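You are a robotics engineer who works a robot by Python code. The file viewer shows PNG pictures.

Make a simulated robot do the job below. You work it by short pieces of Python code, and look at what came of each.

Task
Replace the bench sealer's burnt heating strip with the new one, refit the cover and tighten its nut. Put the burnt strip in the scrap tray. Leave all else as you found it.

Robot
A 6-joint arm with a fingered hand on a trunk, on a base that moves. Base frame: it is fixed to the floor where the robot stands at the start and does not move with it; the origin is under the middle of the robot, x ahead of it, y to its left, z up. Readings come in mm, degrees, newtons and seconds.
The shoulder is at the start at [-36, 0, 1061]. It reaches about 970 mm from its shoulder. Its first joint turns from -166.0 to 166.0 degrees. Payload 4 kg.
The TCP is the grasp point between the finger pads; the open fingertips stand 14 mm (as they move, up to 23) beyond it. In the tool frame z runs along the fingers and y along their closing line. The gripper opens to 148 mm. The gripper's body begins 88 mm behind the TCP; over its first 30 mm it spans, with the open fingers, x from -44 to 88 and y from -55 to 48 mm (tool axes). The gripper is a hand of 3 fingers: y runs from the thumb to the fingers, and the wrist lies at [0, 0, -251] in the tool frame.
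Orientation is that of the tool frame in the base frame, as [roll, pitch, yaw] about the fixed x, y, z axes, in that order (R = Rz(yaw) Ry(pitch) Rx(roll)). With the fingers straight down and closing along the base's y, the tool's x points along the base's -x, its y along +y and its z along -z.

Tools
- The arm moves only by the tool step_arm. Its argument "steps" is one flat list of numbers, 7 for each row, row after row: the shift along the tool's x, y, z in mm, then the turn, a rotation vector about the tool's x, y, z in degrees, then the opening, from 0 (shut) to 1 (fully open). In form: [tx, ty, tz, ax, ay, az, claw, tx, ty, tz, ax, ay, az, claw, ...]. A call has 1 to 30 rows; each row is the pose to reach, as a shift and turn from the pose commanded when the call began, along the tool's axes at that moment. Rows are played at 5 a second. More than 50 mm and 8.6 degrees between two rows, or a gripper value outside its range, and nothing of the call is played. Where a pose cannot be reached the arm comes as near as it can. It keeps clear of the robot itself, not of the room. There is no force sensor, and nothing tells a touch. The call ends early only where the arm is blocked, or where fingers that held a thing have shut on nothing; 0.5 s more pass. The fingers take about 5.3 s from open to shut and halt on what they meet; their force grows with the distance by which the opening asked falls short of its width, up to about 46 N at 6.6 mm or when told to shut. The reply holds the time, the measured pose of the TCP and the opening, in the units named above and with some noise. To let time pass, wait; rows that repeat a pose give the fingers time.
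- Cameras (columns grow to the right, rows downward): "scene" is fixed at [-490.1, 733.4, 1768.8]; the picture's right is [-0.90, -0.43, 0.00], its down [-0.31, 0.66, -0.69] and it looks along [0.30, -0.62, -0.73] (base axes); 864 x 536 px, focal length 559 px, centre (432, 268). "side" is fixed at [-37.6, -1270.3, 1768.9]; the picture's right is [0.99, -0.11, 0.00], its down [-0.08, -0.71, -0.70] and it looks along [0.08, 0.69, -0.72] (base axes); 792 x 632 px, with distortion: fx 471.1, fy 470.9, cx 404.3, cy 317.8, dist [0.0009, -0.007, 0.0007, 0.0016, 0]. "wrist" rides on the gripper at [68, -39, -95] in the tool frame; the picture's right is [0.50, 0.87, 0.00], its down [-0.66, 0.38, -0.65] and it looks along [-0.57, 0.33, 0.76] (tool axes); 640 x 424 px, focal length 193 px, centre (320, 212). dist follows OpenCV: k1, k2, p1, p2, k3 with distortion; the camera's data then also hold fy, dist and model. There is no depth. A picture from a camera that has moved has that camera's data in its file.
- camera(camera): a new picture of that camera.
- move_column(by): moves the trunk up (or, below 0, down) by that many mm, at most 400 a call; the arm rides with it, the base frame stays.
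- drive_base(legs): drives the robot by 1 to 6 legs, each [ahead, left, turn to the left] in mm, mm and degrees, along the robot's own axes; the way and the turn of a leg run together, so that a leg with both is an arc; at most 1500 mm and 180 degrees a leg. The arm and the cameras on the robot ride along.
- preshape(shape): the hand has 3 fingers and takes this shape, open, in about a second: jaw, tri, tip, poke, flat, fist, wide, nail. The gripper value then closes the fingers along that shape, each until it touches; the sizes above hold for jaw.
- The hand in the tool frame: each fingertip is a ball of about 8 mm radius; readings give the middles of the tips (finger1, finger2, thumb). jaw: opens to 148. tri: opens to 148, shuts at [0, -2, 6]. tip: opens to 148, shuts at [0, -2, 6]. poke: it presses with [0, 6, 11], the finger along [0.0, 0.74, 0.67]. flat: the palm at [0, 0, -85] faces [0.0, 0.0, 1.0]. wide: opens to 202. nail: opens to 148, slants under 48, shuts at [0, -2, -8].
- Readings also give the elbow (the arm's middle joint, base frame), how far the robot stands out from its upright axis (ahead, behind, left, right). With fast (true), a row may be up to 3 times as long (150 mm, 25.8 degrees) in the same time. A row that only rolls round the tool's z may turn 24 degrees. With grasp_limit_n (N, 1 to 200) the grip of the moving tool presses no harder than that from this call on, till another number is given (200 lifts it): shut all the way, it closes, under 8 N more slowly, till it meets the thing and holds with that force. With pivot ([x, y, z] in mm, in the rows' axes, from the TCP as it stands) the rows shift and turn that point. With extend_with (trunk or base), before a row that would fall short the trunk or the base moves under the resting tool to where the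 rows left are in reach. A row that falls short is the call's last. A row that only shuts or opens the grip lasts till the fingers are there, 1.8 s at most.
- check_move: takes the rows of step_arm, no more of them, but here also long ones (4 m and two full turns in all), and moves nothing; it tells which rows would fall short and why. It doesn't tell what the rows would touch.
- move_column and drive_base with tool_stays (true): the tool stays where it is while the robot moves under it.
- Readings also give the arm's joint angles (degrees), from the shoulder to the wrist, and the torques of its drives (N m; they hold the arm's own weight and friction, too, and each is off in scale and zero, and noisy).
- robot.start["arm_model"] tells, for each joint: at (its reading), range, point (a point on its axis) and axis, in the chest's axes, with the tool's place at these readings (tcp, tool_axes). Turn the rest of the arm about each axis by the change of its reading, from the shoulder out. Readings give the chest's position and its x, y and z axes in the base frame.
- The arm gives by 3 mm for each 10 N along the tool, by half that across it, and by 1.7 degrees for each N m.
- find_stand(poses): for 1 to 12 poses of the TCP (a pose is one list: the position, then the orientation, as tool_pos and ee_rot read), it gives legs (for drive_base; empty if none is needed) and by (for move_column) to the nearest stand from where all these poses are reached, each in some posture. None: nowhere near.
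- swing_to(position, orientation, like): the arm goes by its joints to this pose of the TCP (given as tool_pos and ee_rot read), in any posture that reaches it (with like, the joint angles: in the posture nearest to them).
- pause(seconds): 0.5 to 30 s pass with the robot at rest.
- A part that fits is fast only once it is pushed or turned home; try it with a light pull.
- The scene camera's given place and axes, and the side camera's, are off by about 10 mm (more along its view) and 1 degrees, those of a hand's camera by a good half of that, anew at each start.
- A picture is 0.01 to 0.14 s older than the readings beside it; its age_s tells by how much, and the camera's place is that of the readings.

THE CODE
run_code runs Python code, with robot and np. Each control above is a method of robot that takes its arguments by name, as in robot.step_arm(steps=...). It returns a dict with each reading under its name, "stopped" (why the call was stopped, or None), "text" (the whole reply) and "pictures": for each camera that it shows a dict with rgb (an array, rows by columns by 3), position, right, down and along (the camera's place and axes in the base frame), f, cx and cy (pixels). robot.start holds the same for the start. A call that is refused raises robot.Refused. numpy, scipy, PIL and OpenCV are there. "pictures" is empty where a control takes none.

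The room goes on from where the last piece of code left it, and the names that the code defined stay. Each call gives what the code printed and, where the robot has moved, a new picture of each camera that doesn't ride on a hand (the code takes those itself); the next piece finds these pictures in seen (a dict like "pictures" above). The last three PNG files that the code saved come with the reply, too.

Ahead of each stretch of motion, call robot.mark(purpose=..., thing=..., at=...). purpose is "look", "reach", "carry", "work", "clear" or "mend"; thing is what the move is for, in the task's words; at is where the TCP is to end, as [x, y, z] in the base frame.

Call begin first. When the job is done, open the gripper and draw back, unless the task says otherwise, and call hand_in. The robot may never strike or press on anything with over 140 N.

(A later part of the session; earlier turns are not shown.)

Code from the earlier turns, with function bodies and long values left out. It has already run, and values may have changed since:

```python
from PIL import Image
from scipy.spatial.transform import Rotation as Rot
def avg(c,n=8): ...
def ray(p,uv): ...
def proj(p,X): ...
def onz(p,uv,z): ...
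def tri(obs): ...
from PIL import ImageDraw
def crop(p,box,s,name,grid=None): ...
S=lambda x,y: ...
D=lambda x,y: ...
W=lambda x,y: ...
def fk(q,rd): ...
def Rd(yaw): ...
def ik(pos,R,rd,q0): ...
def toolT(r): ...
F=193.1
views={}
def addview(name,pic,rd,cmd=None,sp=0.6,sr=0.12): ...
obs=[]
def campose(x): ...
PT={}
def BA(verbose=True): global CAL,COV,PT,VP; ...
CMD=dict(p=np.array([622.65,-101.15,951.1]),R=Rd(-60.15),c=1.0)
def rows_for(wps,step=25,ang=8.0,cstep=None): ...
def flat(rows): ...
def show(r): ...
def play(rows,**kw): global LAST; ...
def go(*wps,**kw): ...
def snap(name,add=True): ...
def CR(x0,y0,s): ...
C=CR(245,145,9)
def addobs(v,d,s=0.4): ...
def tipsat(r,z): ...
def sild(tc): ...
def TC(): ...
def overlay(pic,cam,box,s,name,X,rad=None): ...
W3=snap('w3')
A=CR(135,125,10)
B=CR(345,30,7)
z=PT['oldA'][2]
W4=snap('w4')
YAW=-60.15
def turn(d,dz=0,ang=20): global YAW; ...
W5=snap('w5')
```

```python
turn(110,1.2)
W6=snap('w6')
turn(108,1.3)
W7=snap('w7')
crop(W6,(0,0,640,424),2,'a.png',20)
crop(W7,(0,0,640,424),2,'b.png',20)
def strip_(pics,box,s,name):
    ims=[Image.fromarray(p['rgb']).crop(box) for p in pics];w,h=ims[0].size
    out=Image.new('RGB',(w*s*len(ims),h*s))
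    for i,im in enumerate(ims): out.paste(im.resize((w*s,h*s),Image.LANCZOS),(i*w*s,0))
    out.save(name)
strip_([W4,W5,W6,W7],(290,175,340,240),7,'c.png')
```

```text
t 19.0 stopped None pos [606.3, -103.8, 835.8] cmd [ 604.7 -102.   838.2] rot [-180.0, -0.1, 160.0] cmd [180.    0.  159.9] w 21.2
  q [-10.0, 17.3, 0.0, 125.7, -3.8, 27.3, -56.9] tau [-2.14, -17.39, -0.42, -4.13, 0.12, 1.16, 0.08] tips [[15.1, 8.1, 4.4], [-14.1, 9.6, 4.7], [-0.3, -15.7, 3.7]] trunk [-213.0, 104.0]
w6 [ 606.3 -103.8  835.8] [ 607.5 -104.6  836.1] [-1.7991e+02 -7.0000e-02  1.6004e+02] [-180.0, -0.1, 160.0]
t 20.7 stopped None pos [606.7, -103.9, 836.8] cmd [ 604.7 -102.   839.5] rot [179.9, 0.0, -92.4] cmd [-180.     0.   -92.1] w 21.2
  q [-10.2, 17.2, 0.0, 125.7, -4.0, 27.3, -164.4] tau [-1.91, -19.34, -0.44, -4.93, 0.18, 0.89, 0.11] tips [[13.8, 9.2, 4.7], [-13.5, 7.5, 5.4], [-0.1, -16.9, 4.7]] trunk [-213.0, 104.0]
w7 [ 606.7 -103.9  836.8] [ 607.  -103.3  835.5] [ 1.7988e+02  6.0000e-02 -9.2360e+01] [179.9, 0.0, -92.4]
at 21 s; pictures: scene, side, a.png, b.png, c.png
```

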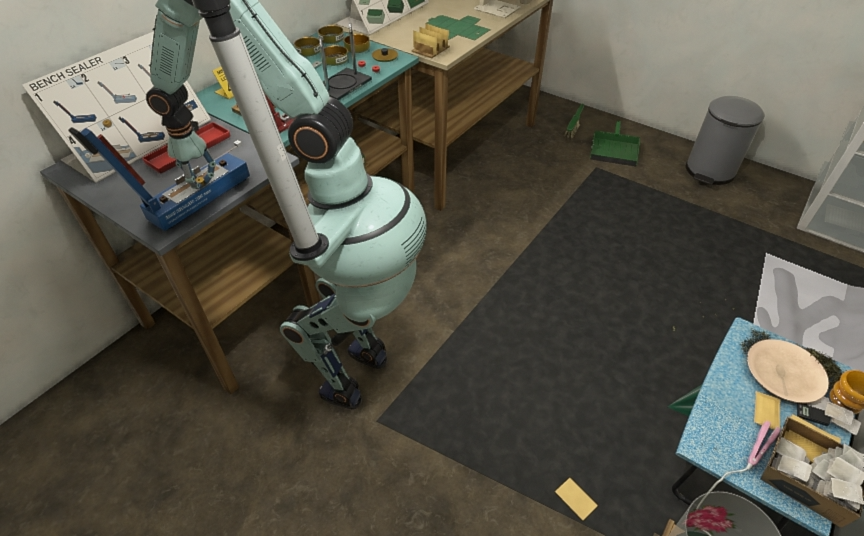

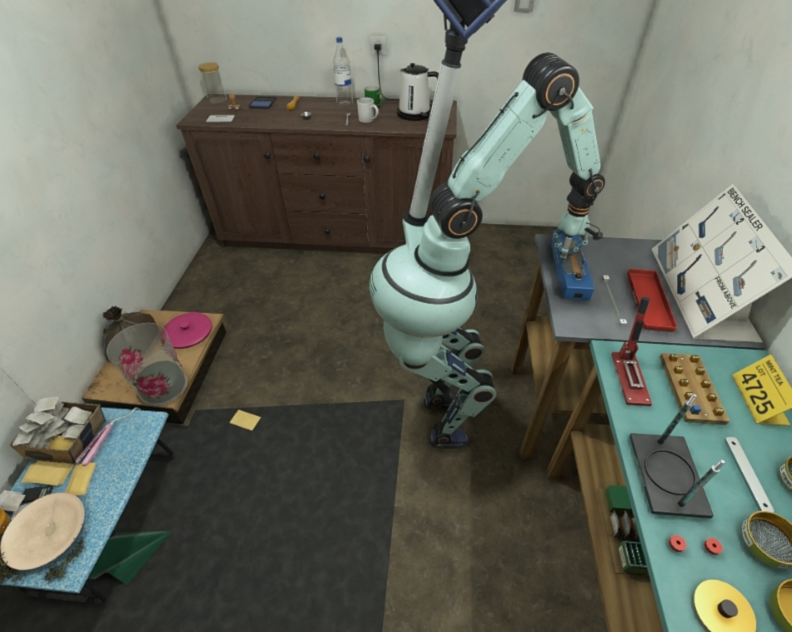

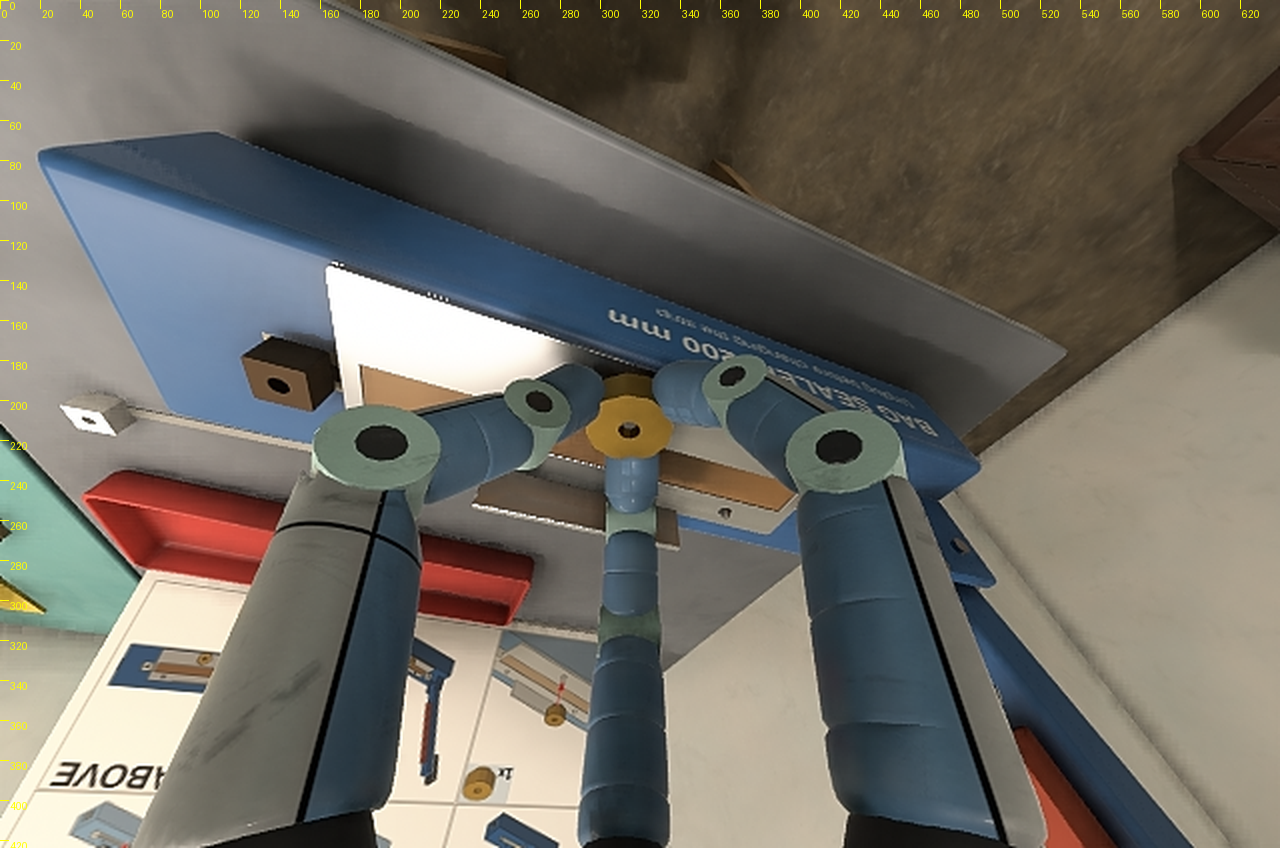

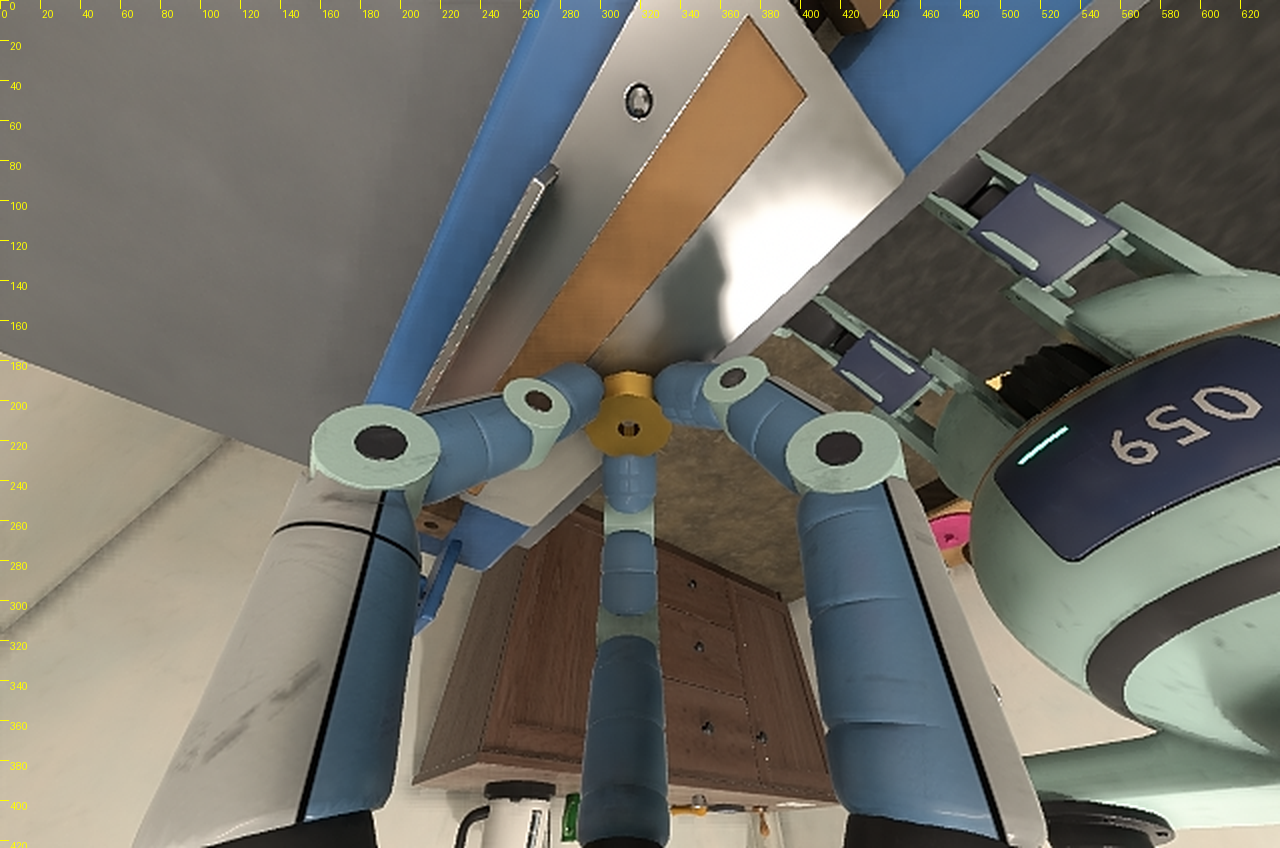

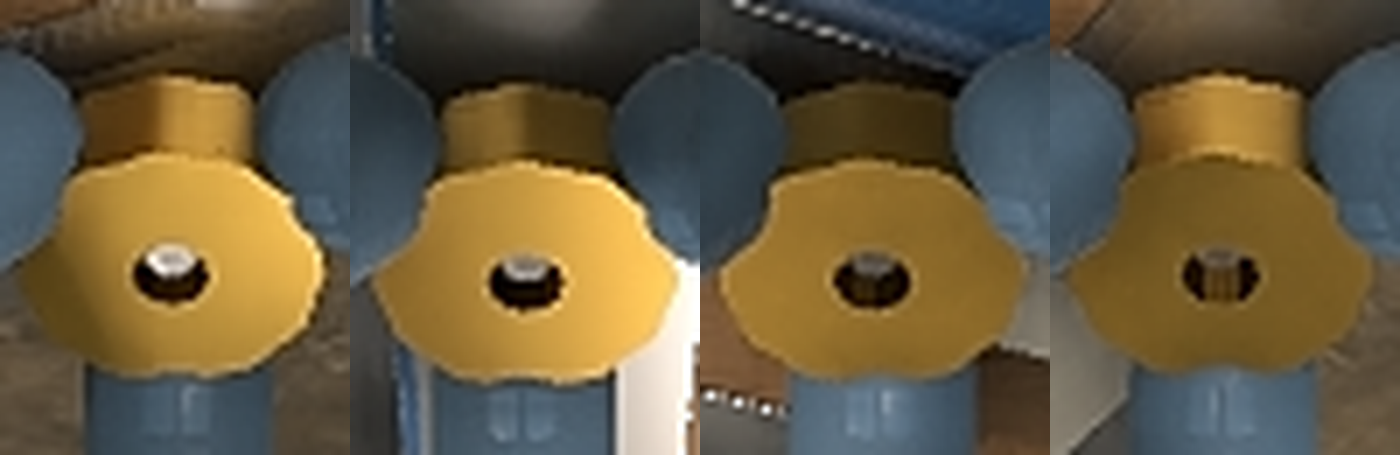

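```python
def camof(name):
    if name in VP: return VP[name]
    v=views[name];cp,cR=CAL;R_=v['R']@cR
    return dict(position=v['p']+v['R']@cp,right=R_[:,0],down=R_[:,1],along=R_[:,2],f=F,cx=320.,cy=212.,rgb=v['pic']['rgb'],tp=v['p'],tR=v['R'])
TILES={}
def patches(items,name,h=12,s=10,cols=5):
    T=2*h*s;rows=-(-len(items)//cols);out=Image.new('RGB',(cols*T,rows*T));d=ImageDraw.Draw(out);TILES[name]=[]
    for i,(v,k) in enumerate(items):
        c=camof(v);uv=proj(c,PT[k]);u0,v0=int(round(uv[0]))-h,int(round(uv[1]))-h
        im=Image.fromarray(c['rgb']).crop((u0,v0,u0+2*h,v0+2*h)).resize((T,T),Image.LANCZOS);X,Y=(i%cols)*T,(i//cols)*T
        out.paste(im,(X,Y));x,y=X+(uv[0]-u0)*s,Y+(uv[1]-v0)*s
        d.ellipse([x-2,y-2,x+2,y+2],fill='red');d.text((X+3,Y+3),f'{i} {v} {k} ({x:.0f},{y:.0f})',fill=(0,255,0));d.rectangle([X,Y,X+T,Y+T],outline='black')
        TILES[name].append((v,k,u0-X/s,v0-Y/s,s))
    out.save(name)
def take(name,dct,sig=0.4):
    for i,(x,y) in dct.items():
        v,k,a,b,s=TILES[name][i];obs.append((v,k,np.array([a+x/s,b+y/s]),sig))
patches([('w4',k) for k in ['oldA','hole_-y','hole_+y','win_far_-y','win_near_-y']]+[('w5',k) for k in ['oldA','hole_-y','hole_+y','win_far_-y','win_near_-y','win_far_+y','win_near_+y','newB','tabB','tabA']],'a.png')
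patches([('w6',k) for k in ['oldA','hole_+y','win_near_-y','win_far_+y','cov_near_-y','newA','tabA','tabB','A2','A1']]+[('w7',k) for k in ['oldB','hole_-y','win_far_-y','win_near_-y','tabA']],'b.png')
```

```text
at 21 s; pictures: a.png, b.png
```

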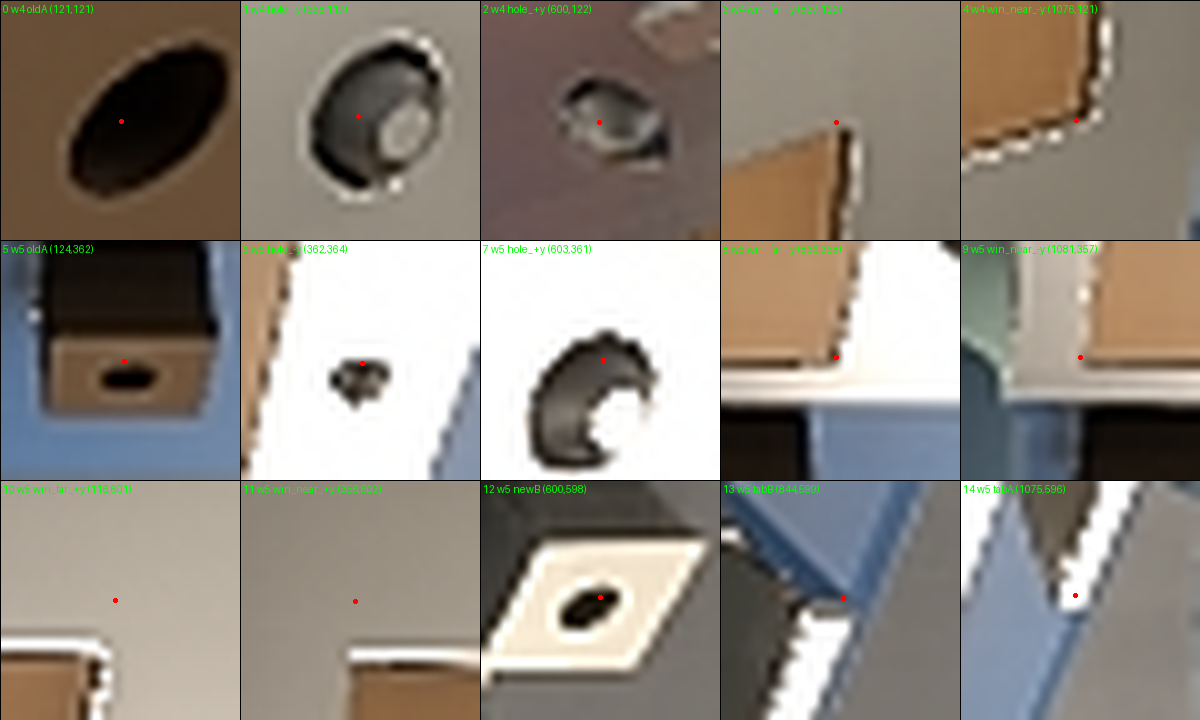

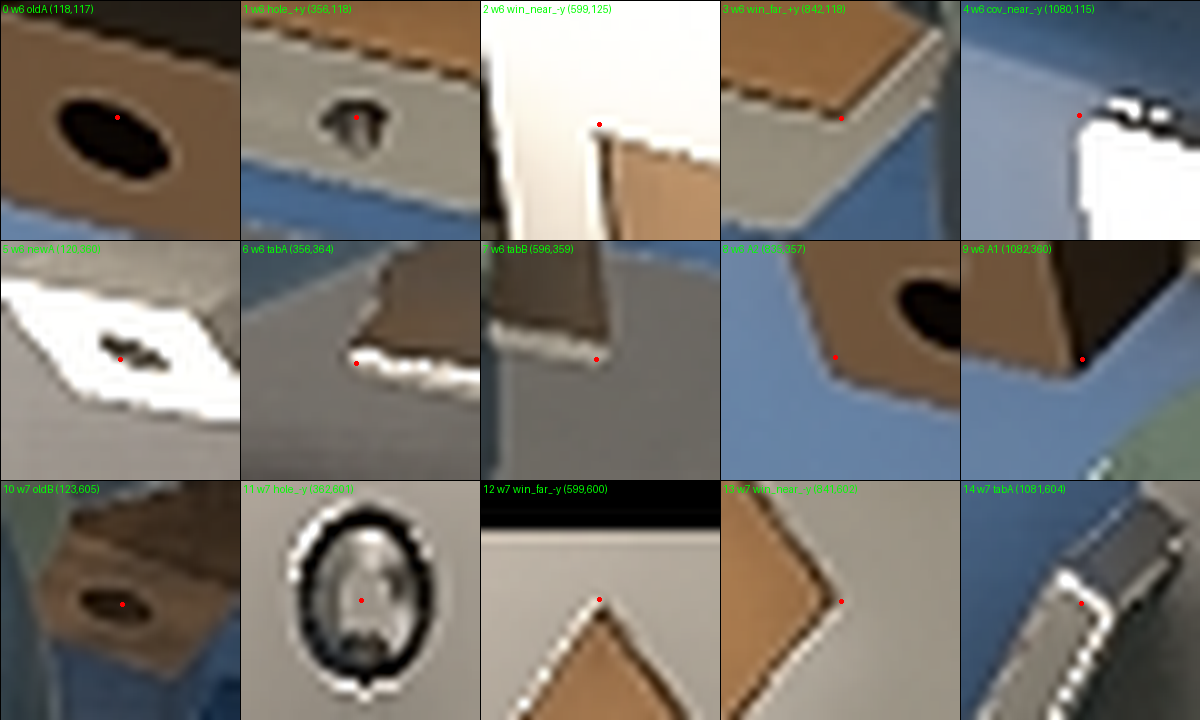

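```python
take('a.png',{0:(148,121),1:(376,117),2:(614,122),3:(857,118),4:(1098,120),5:(128,379),6:(360,379),7:(593,402),8:(836,367),9:(1084,367),10:(108,651),11:(348,659),12:(589,608),13:(829,613),14:(1072,609)})
take('b.png',{0:(114,139),1:(354,122),2:(594,131),3:(843,124),5:(134,353),6:(351,353),7:(610,350),8:(832,378),9:(1078,380),10:(115,607),11:(366,596),12:(598,597),13:(841,597),14:(1087,591)})
BA(False);print({k:PT[k].round(1) for k in ['nut','hole_-y','hole_+y','oldA','oldB','tabA','tabB','newA','newB']})
def vrep(ns):
    for n in ns:
        c=views[n]['cmd'];print(n,VP[n]['tp'].round(1),Rot.from_matrix(VP[n]['tR']).as_euler('xyz',degrees=True).round(2),'minus cmd',(VP[n]['tp']-c['p']).round(1),np.degrees(Rot.from_matrix(VP[n]['tR']@c['R'].T).as_rotvec()).round(2))
vrep(['w2','w3','w4','w5','w6','w7'])
N=CR(290,175,7)
for n,uv in [('w4',N(171,274)),('w5',N(176,283)),('w6',N(172,279)),('w7',N(170,276))]:
    o,d=ray(VP[n],uv);t=((PT['nut'][:2]-o[:2])@d[:2])/(d[:2]@d[:2]);print(n,(o+d*t).round(1))
```

```text
cost 89.2 n 242 cam [ 2.94 -4.8   8.07 -0.24  0.27 -0.09] +- [0.32 0.38 0.57 0.12 0.12 0.1 ]
{'nut': array([ 606.6, -104. ,  835.6]), 'hole_-y': array([ 638.7, -171. ,  820.4]), 'hole_+y': array([661. , -53.8, 820.5]), 'oldA': array([ 614.6, -207. ,  828.6]), 'oldB': array([651.8, -11.2, 828.5]), 'tabA': array([ 649.7, -152.5,  838.5]), 'tabB': array([664.3, -75.1, 838.3]), 'newA': array([ 705.2, -365.5,  772.9]), 'newB': array([ 734.7, -168.2,  773.3])}
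w2 [ 608.3 -104.8  884.4] [-179.96   -0.21  -60.08] minus cmd [ 1.3 -1.1 -0.6] [-0.17 -0.14  0.07]
w3 [ 606.7 -104.6  839.9] [ 1.7997e+02 -1.1000e-01 -6.0070e+01] minus cmd [ 1.7 -2.  -1.1] [-0.12 -0.03  0.08]
w4 [ 606.3 -103.7  835.4] [179.94  -0.19 -60.1 ] minus cmd [ 1.7 -1.7 -1.6] [-0.2  -0.05  0.05]
w5 [ 606.3 -104.3  835.2] [179.68  -0.    50.03] minus cmd [ 1.6 -2.3 -1.8] [-0.2  -0.25  0.18]
w6 [ 607.2 -104.5  835.7] [-1.7996e+02 -7.0000e-02  1.5999e+02] minus cmd [ 2.6 -2.5 -2.5] [-0.02  0.08  0.14]
w7 [ 606.7 -103.7  836.3] [179.91  -0.   -92.32] minus cmd [ 2.  -1.7 -3.2] [-0.    0.09 -0.17]
w4 [ 606.6 -104.   835.6]
w5 [ 606.9 -104.1  836.4]
w6 [ 606.6 -104.3  836.8]
w7 [ 606.7 -104.   836.7]
at 21 s; pictures: none, as the robot has not moved
```

```python
def turnrows(p,y0,d,c,dz=0,ang=23):
    n=int(np.ceil(abs(d)/ang));return [(p+np.array([0,0,dz*i/n]),Rd(y0+d*i/n),c) for i in range(1,n+1)]
p=CMD['p'].copy();p[2]=837.6
c=42/148
rows=[(p,Rd(YAW),0.0),(p,Rd(YAW),c)]+turnrows(p,YAW,-328,c)+[(p,Rd(YAW-328),0.0)]+turnrows(p,YAW-328,90,0.0,2.2)
play(rows);YAW+=-328+90
W8=snap('w8')
turn(90,0.5,23)
W9=snap('w9')
strip_([W4,W7,W8,W9],(290,175,340,240),7,'c.png')
```

```text
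t 27.9 stopped None pos [605.8, -103.6, 837.4] cmd [ 604.7 -102.   839.8] rot [179.7, 0.1, 30.0] cmd [180.    0.   29.9] w 22.2
  q [-10.4, 17.0, 0.0, 125.9, -4.8, 27.3, 74.2] tau [-1.99, -17.74, -0.35, -5.3, 0.46, 0.2, 0.06] tips [[14.7, 10.0, 5.1], [-14.2, 9.0, 4.9], [0.0, -16.2, 3.6]] trunk [-213.0, 104.0]
w8 [ 605.8 -103.6  837.4] [ 605.4 -104.8  836. ] [1.7981e+02 1.1000e-01 3.0090e+01] [179.7, 0.1, 30.0]
t 29.3 stopped None pos [606.1, -104.3, 836.9] cmd [ 604.7 -102.   840.3] rot [-179.9, 0.2, 120.2] cmd [180.    0.  119.9] w 22.1
  q [-10.2, 17.0, 0.0, 125.8, -4.2, 27.4, -16.5] tau [-1.96, -18.96, -0.43, -5.28, 0.48, 0.4, 0.11] tips [[12.1, 11.0, 5.1], [-14.7, 7.8, 5.3], [0.0, -16.2, 3.6]] trunk [-213.0, 104.0]
w9 [ 606.1 -104.3  836.9] [ 606.8 -104.8  837.4] [-1.7998e+02  1.3000e-01  1.2014e+02] [-179.9, 0.2, 120.2]
at 29 s; pictures: scene, side, c.png
```

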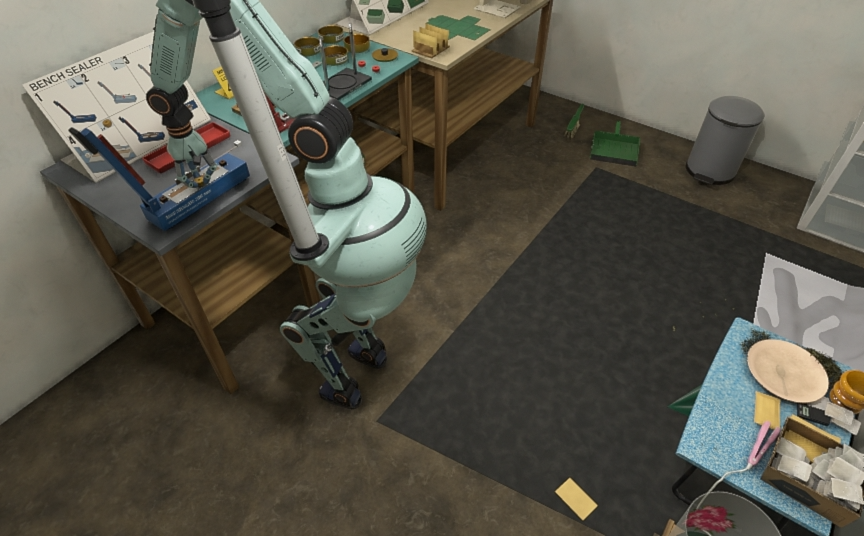

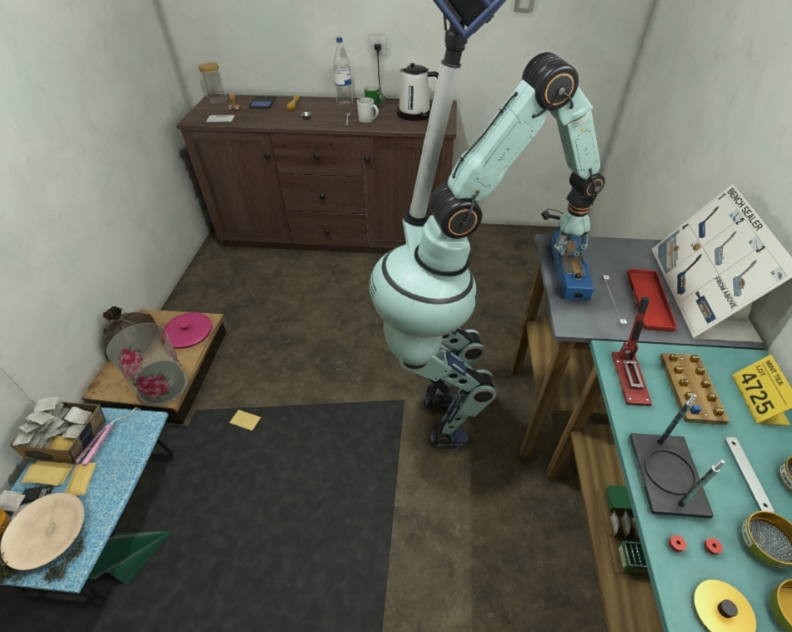

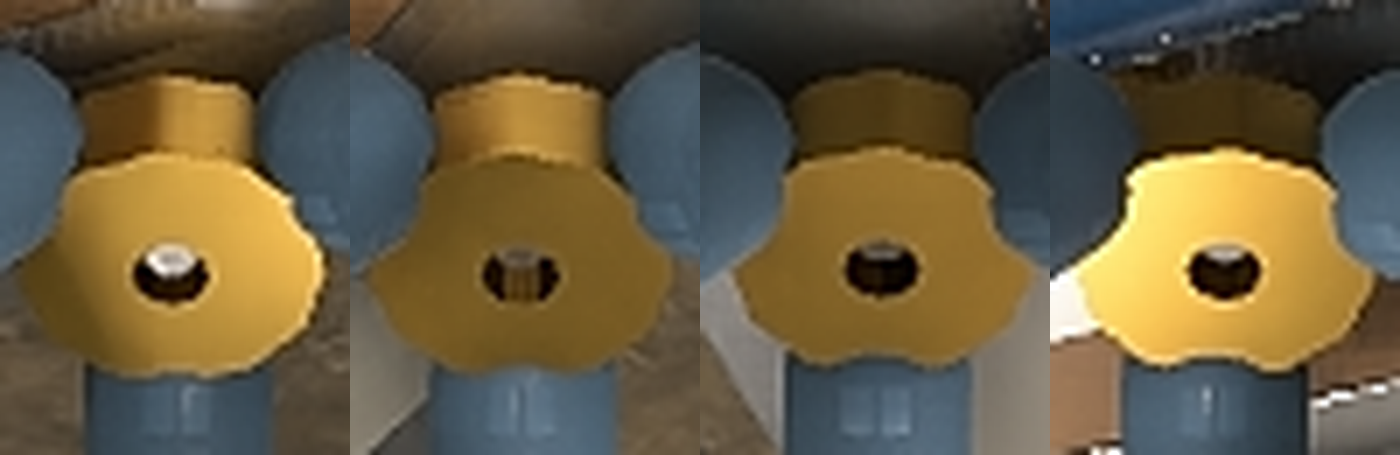

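```python
turn(150,1.2,23)
W10=snap('w10')
strip_([W4,W7,W9,W10],(290,175,340,240),7,'c.png')
```

```text
t 31.4 stopped None pos [606.3, -104.1, 837.6] cmd [ 604.7 -102.   841.5] rot [-179.9, 0.1, -89.7] cmd [-180.     0.   -90.1] w 22.2
  q [-10.2, 16.9, 0.0, 125.8, -3.8, 27.4, -167.0] tau [-1.33, -19.55, -0.47, -4.87, 0.22, 1.04, 0.06] tips [[15.4, 9.5, 4.5], [-13.0, 9.1, 3.8], [-0.7, -15.8, 4.2]] trunk [-213.0, 104.0]
w10 [ 606.3 -104.1  837.6] [ 606.2 -102.4  837.4] [-1.7986e+02  2.0000e-02 -8.9830e+01] [-179.9, 0.1, -89.7]
at 31 s; pictures: scene, side, c.png
```

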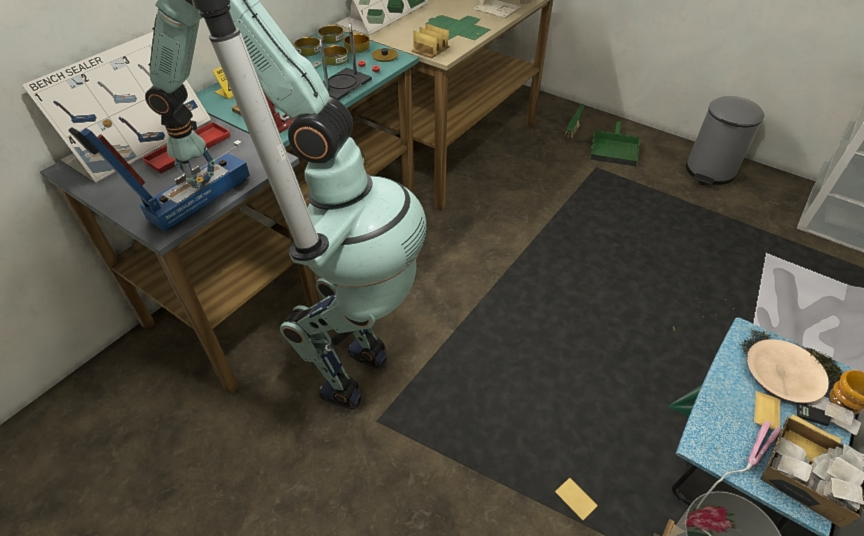

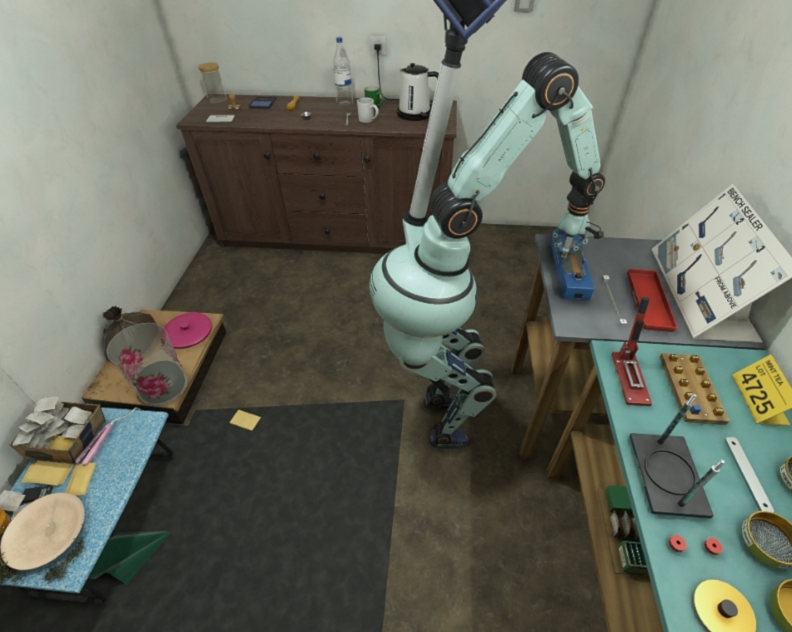

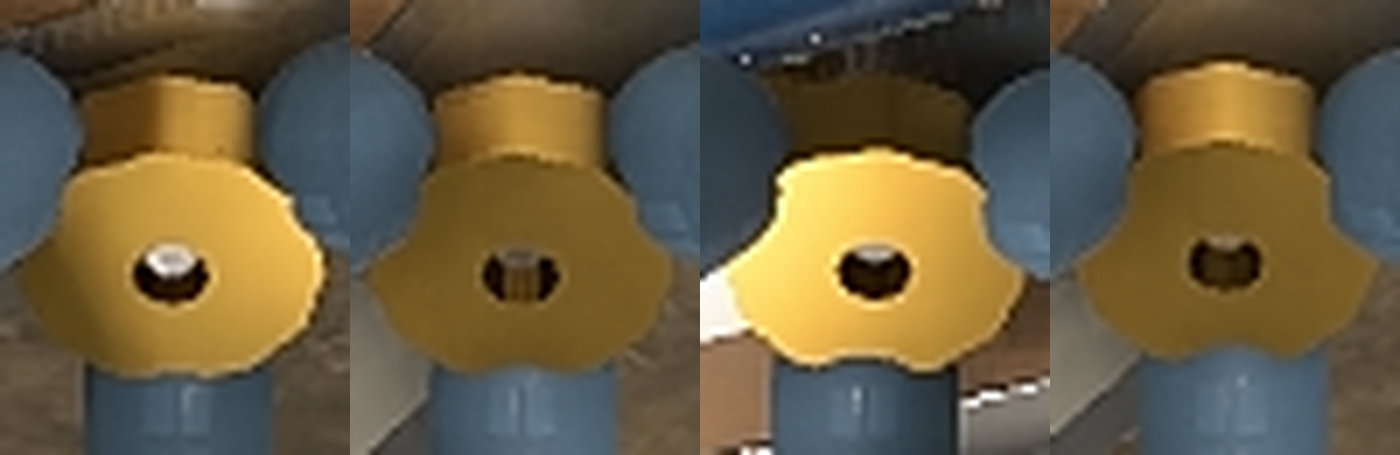

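```python
patches([('w10',k) for k in ['oldB','hole_-y','win_far_-y','win_near_-y','tabA']]+[('w8',k) for k in ['oldA','hole_+y','win_far_+y','win_near_+y','tabB']]+[('w9',k) for k in ['oldB','oldA','cov_near_+y','tabA','tabB']],'a.png')
def bright(p,g): q=dict(p);q['rgb']=(255*(p['rgb']/255.)**g).astype(np.uint8);return q
strip_([bright(p,.6) for p in [W4,W5,W6,W7]],(306,205,324,223),18,'b.png')
strip_([bright(p,.6) for p in [W7,W8,W9,W10]],(306,205,324,223),18,'c.png')
```

```text
at 31 s; pictures: a.png, b.png, c.png
```

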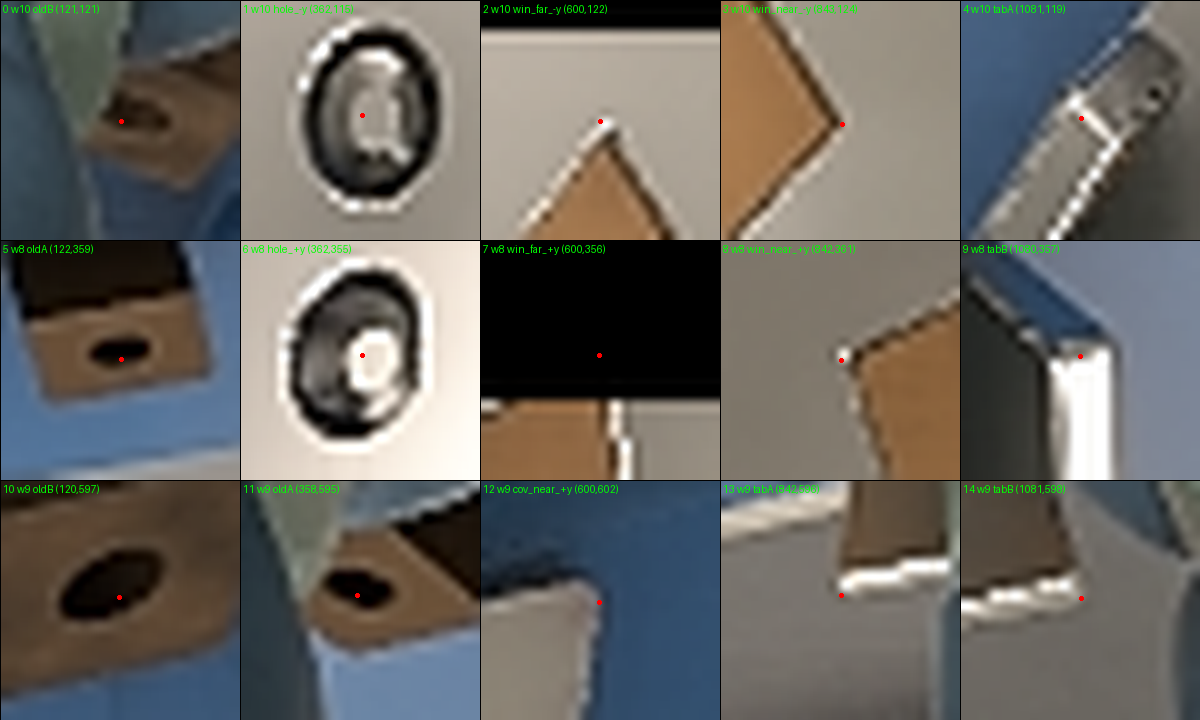

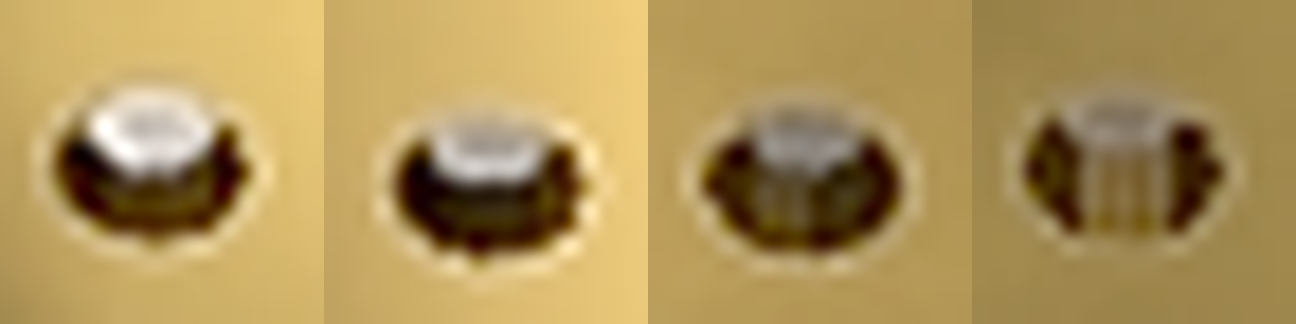

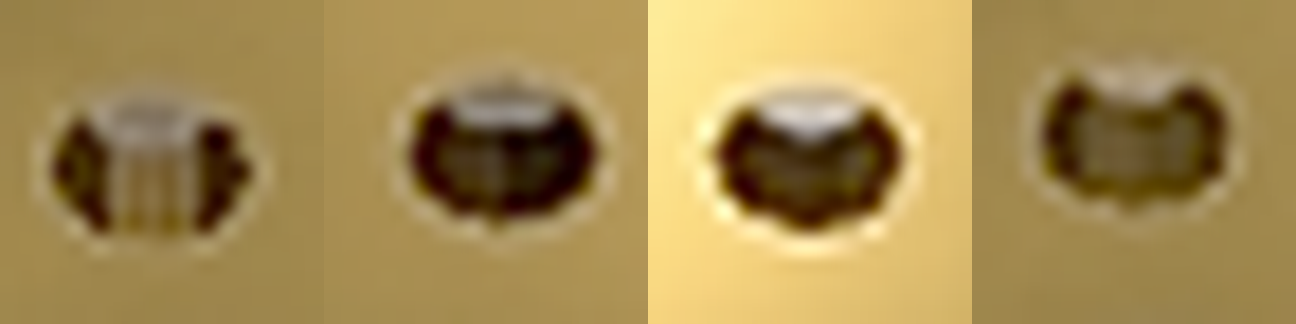

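```python
take('a.png',{0:(136,116),1:(373,113),2:(606,121),3:(845,128),4:(1095,121),5:(120,351),6:(357,354),8:(843,353),9:(1082,350),10:(111,585),11:(358,589),13:(840,585),14:(1081,586)})
p=CMD['p'].copy();p[2]=838.3
p2=p.copy();p2[2]=837.6
rows=[(p,Rd(YAW),0.0),(p,Rd(YAW),c),(p2,Rd(YAW-8),c)]+turnrows(p2,YAW-8,-322,c)+[(p2,Rd(YAW-330),0.0)]+turnrows(p2,YAW-330,161,0.0,2.2)
play(rows);YAW+=-330+161
W11=snap('w11',False)
print('lag',LAST['tool_pos'][2]-CMD['p'][2],W11['position'][2]-95-CMD['p'][2])
strip_([W4,W7,W10,W11],(290,175,340,240),7,'c.png')
```

```text
t 39.1 stopped None pos [605.9, -104.3, 837.0] cmd [ 604.7 -102.   839.8] rot [179.9, 0.4, 101.2] cmd [180.    0.  100.9] w 22.2
  q [-10.3, 17.0, 0.0, 125.9, -4.8, 27.1, 2.9] tau [-2.41, -18.5, -0.41, -6.4, 0.31, 0.4, 0.04] tips [[14.2, 10.6, 4.0], [-14.0, 7.2, 4.7], [-0.7, -16.2, 4.4]] trunk [-213.0, 104.0]
lag -2.800000000000068 -4.2000000000000455
at 39 s; pictures: scene, side, c.png
```

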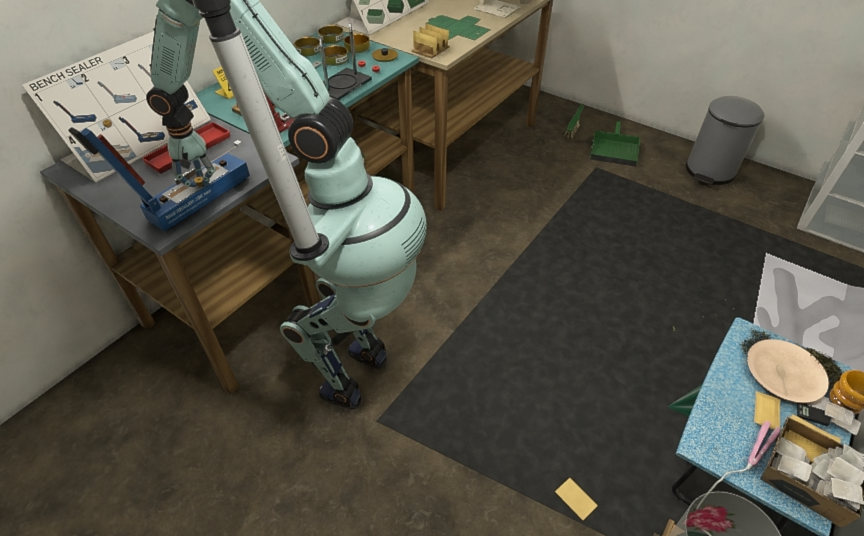

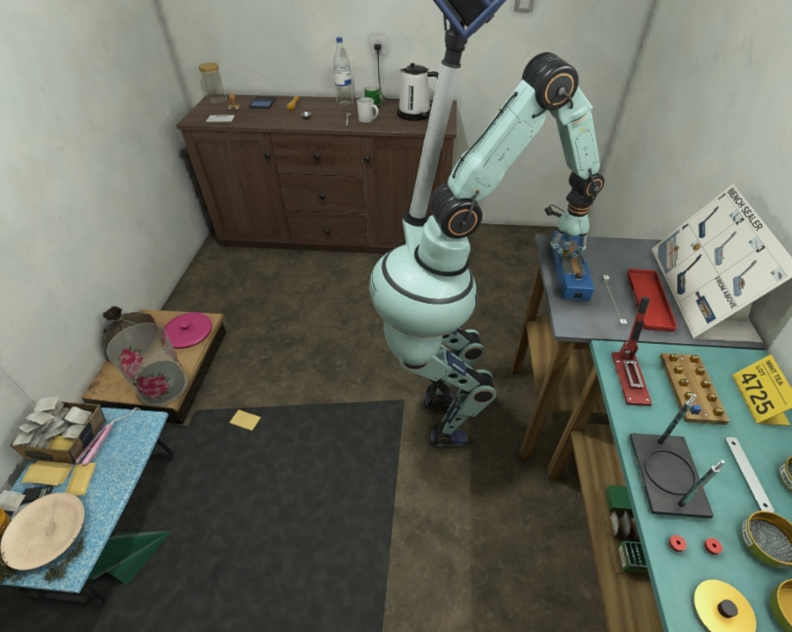

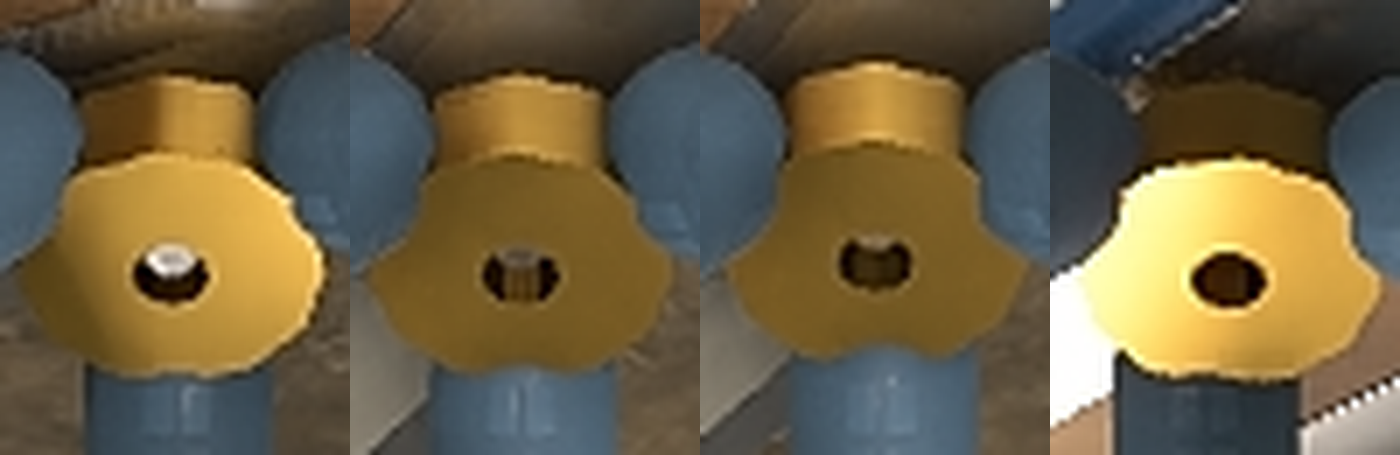

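```python
turn(169,0.9,23)
W12=snap('w12',False)
print('lag',LAST['tool_pos'][2]-CMD['p'][2],W12['position'][2]-95-CMD['p'][2])
strip_([W7,W10,W11,W12],(290,175,340,240),7,'c.png')
strip_([W10,W12],(290,0,420,110),5,'b.png')
```

```text
t 41.1 stopped None pos [606.9, -101.7, 838.4] cmd [ 604.7 -102.   840.7] rot [180.0, 0.0, -89.9] cmd [-180.     0.   -90.1] w 21.7
  q [-10.3, 17.0, 0.0, 125.7, -3.8, 27.4, -166.9] tau [-0.03, -18.91, -0.39, -5.36, -0.41, 0.71, 0.12] tips [[16.1, 7.2, 4.8], [-12.2, 9.2, 4.0], [-0.4, -17.6, 5.4]] trunk [-213.0, 104.0]
lag -2.300000000000068 -2.800000000000068
at 41 s; pictures: scene, side, c.png, b.png
```

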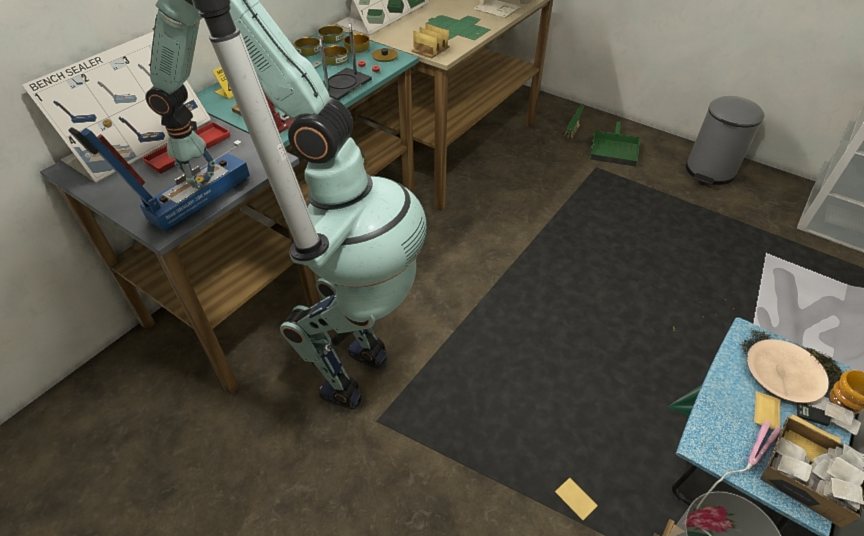

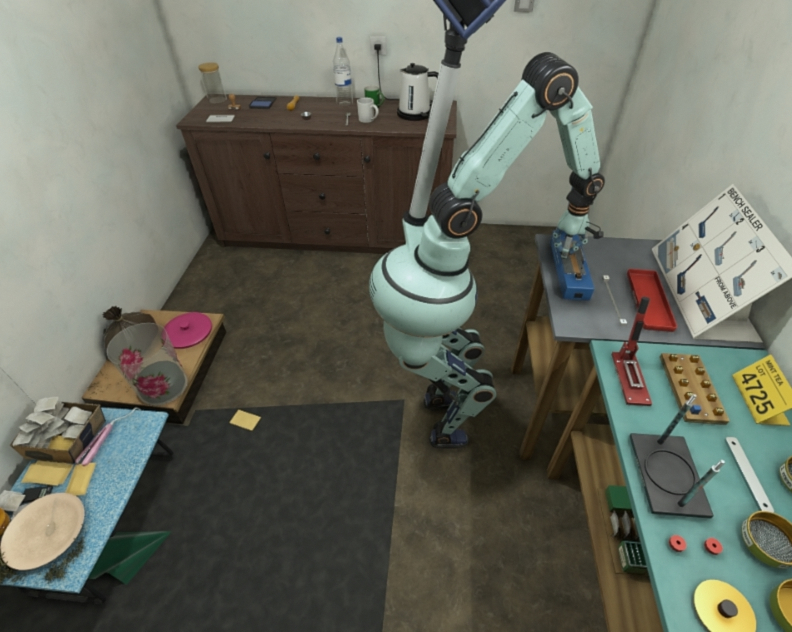

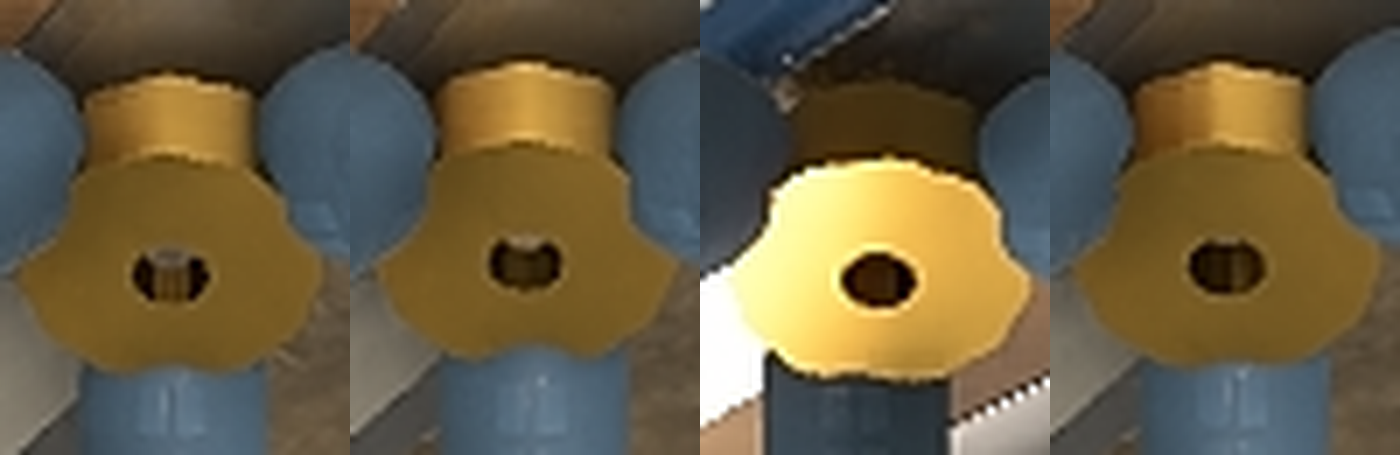

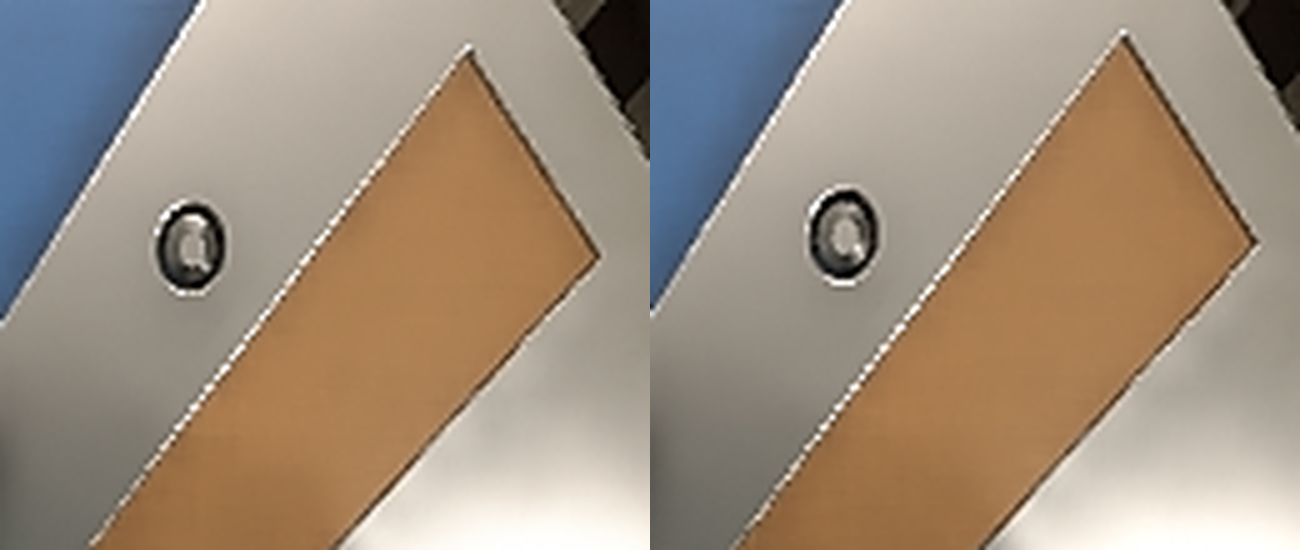

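```python
go(dict(p=CMD['p']+[0,0,3.5],n=2))
W13=snap('w13',False)
print('lag',LAST['tool_pos'][2]-CMD['p'][2],W13['position'][2]-95-CMD['p'][2])
strip_([W7,W10,W12,W13],(290,175,340,240),7,'c.png')
```

```text
t 41.9 stopped None pos [606.9, -101.3, 838.2] cmd [ 604.7 -102.   844.2] rot [180.0, 0.1, -89.9] cmd [-180.     0.   -90.1] w 21.8
  q [-10.4, 16.8, 0.0, 125.8, -3.8, 27.5, -166.7] tau [-0.06, -21.69, -0.47, -6.73, -0.37, 0.98, 0.09] tips [[16.9, 7.6, 6.0], [-12.2, 9.2, 4.0], [-0.4, -17.6, 5.4]] trunk [-213.0, 104.0]
lag -6.0 -5.500000000000114
at 42 s; pictures: scene, side, c.png
```

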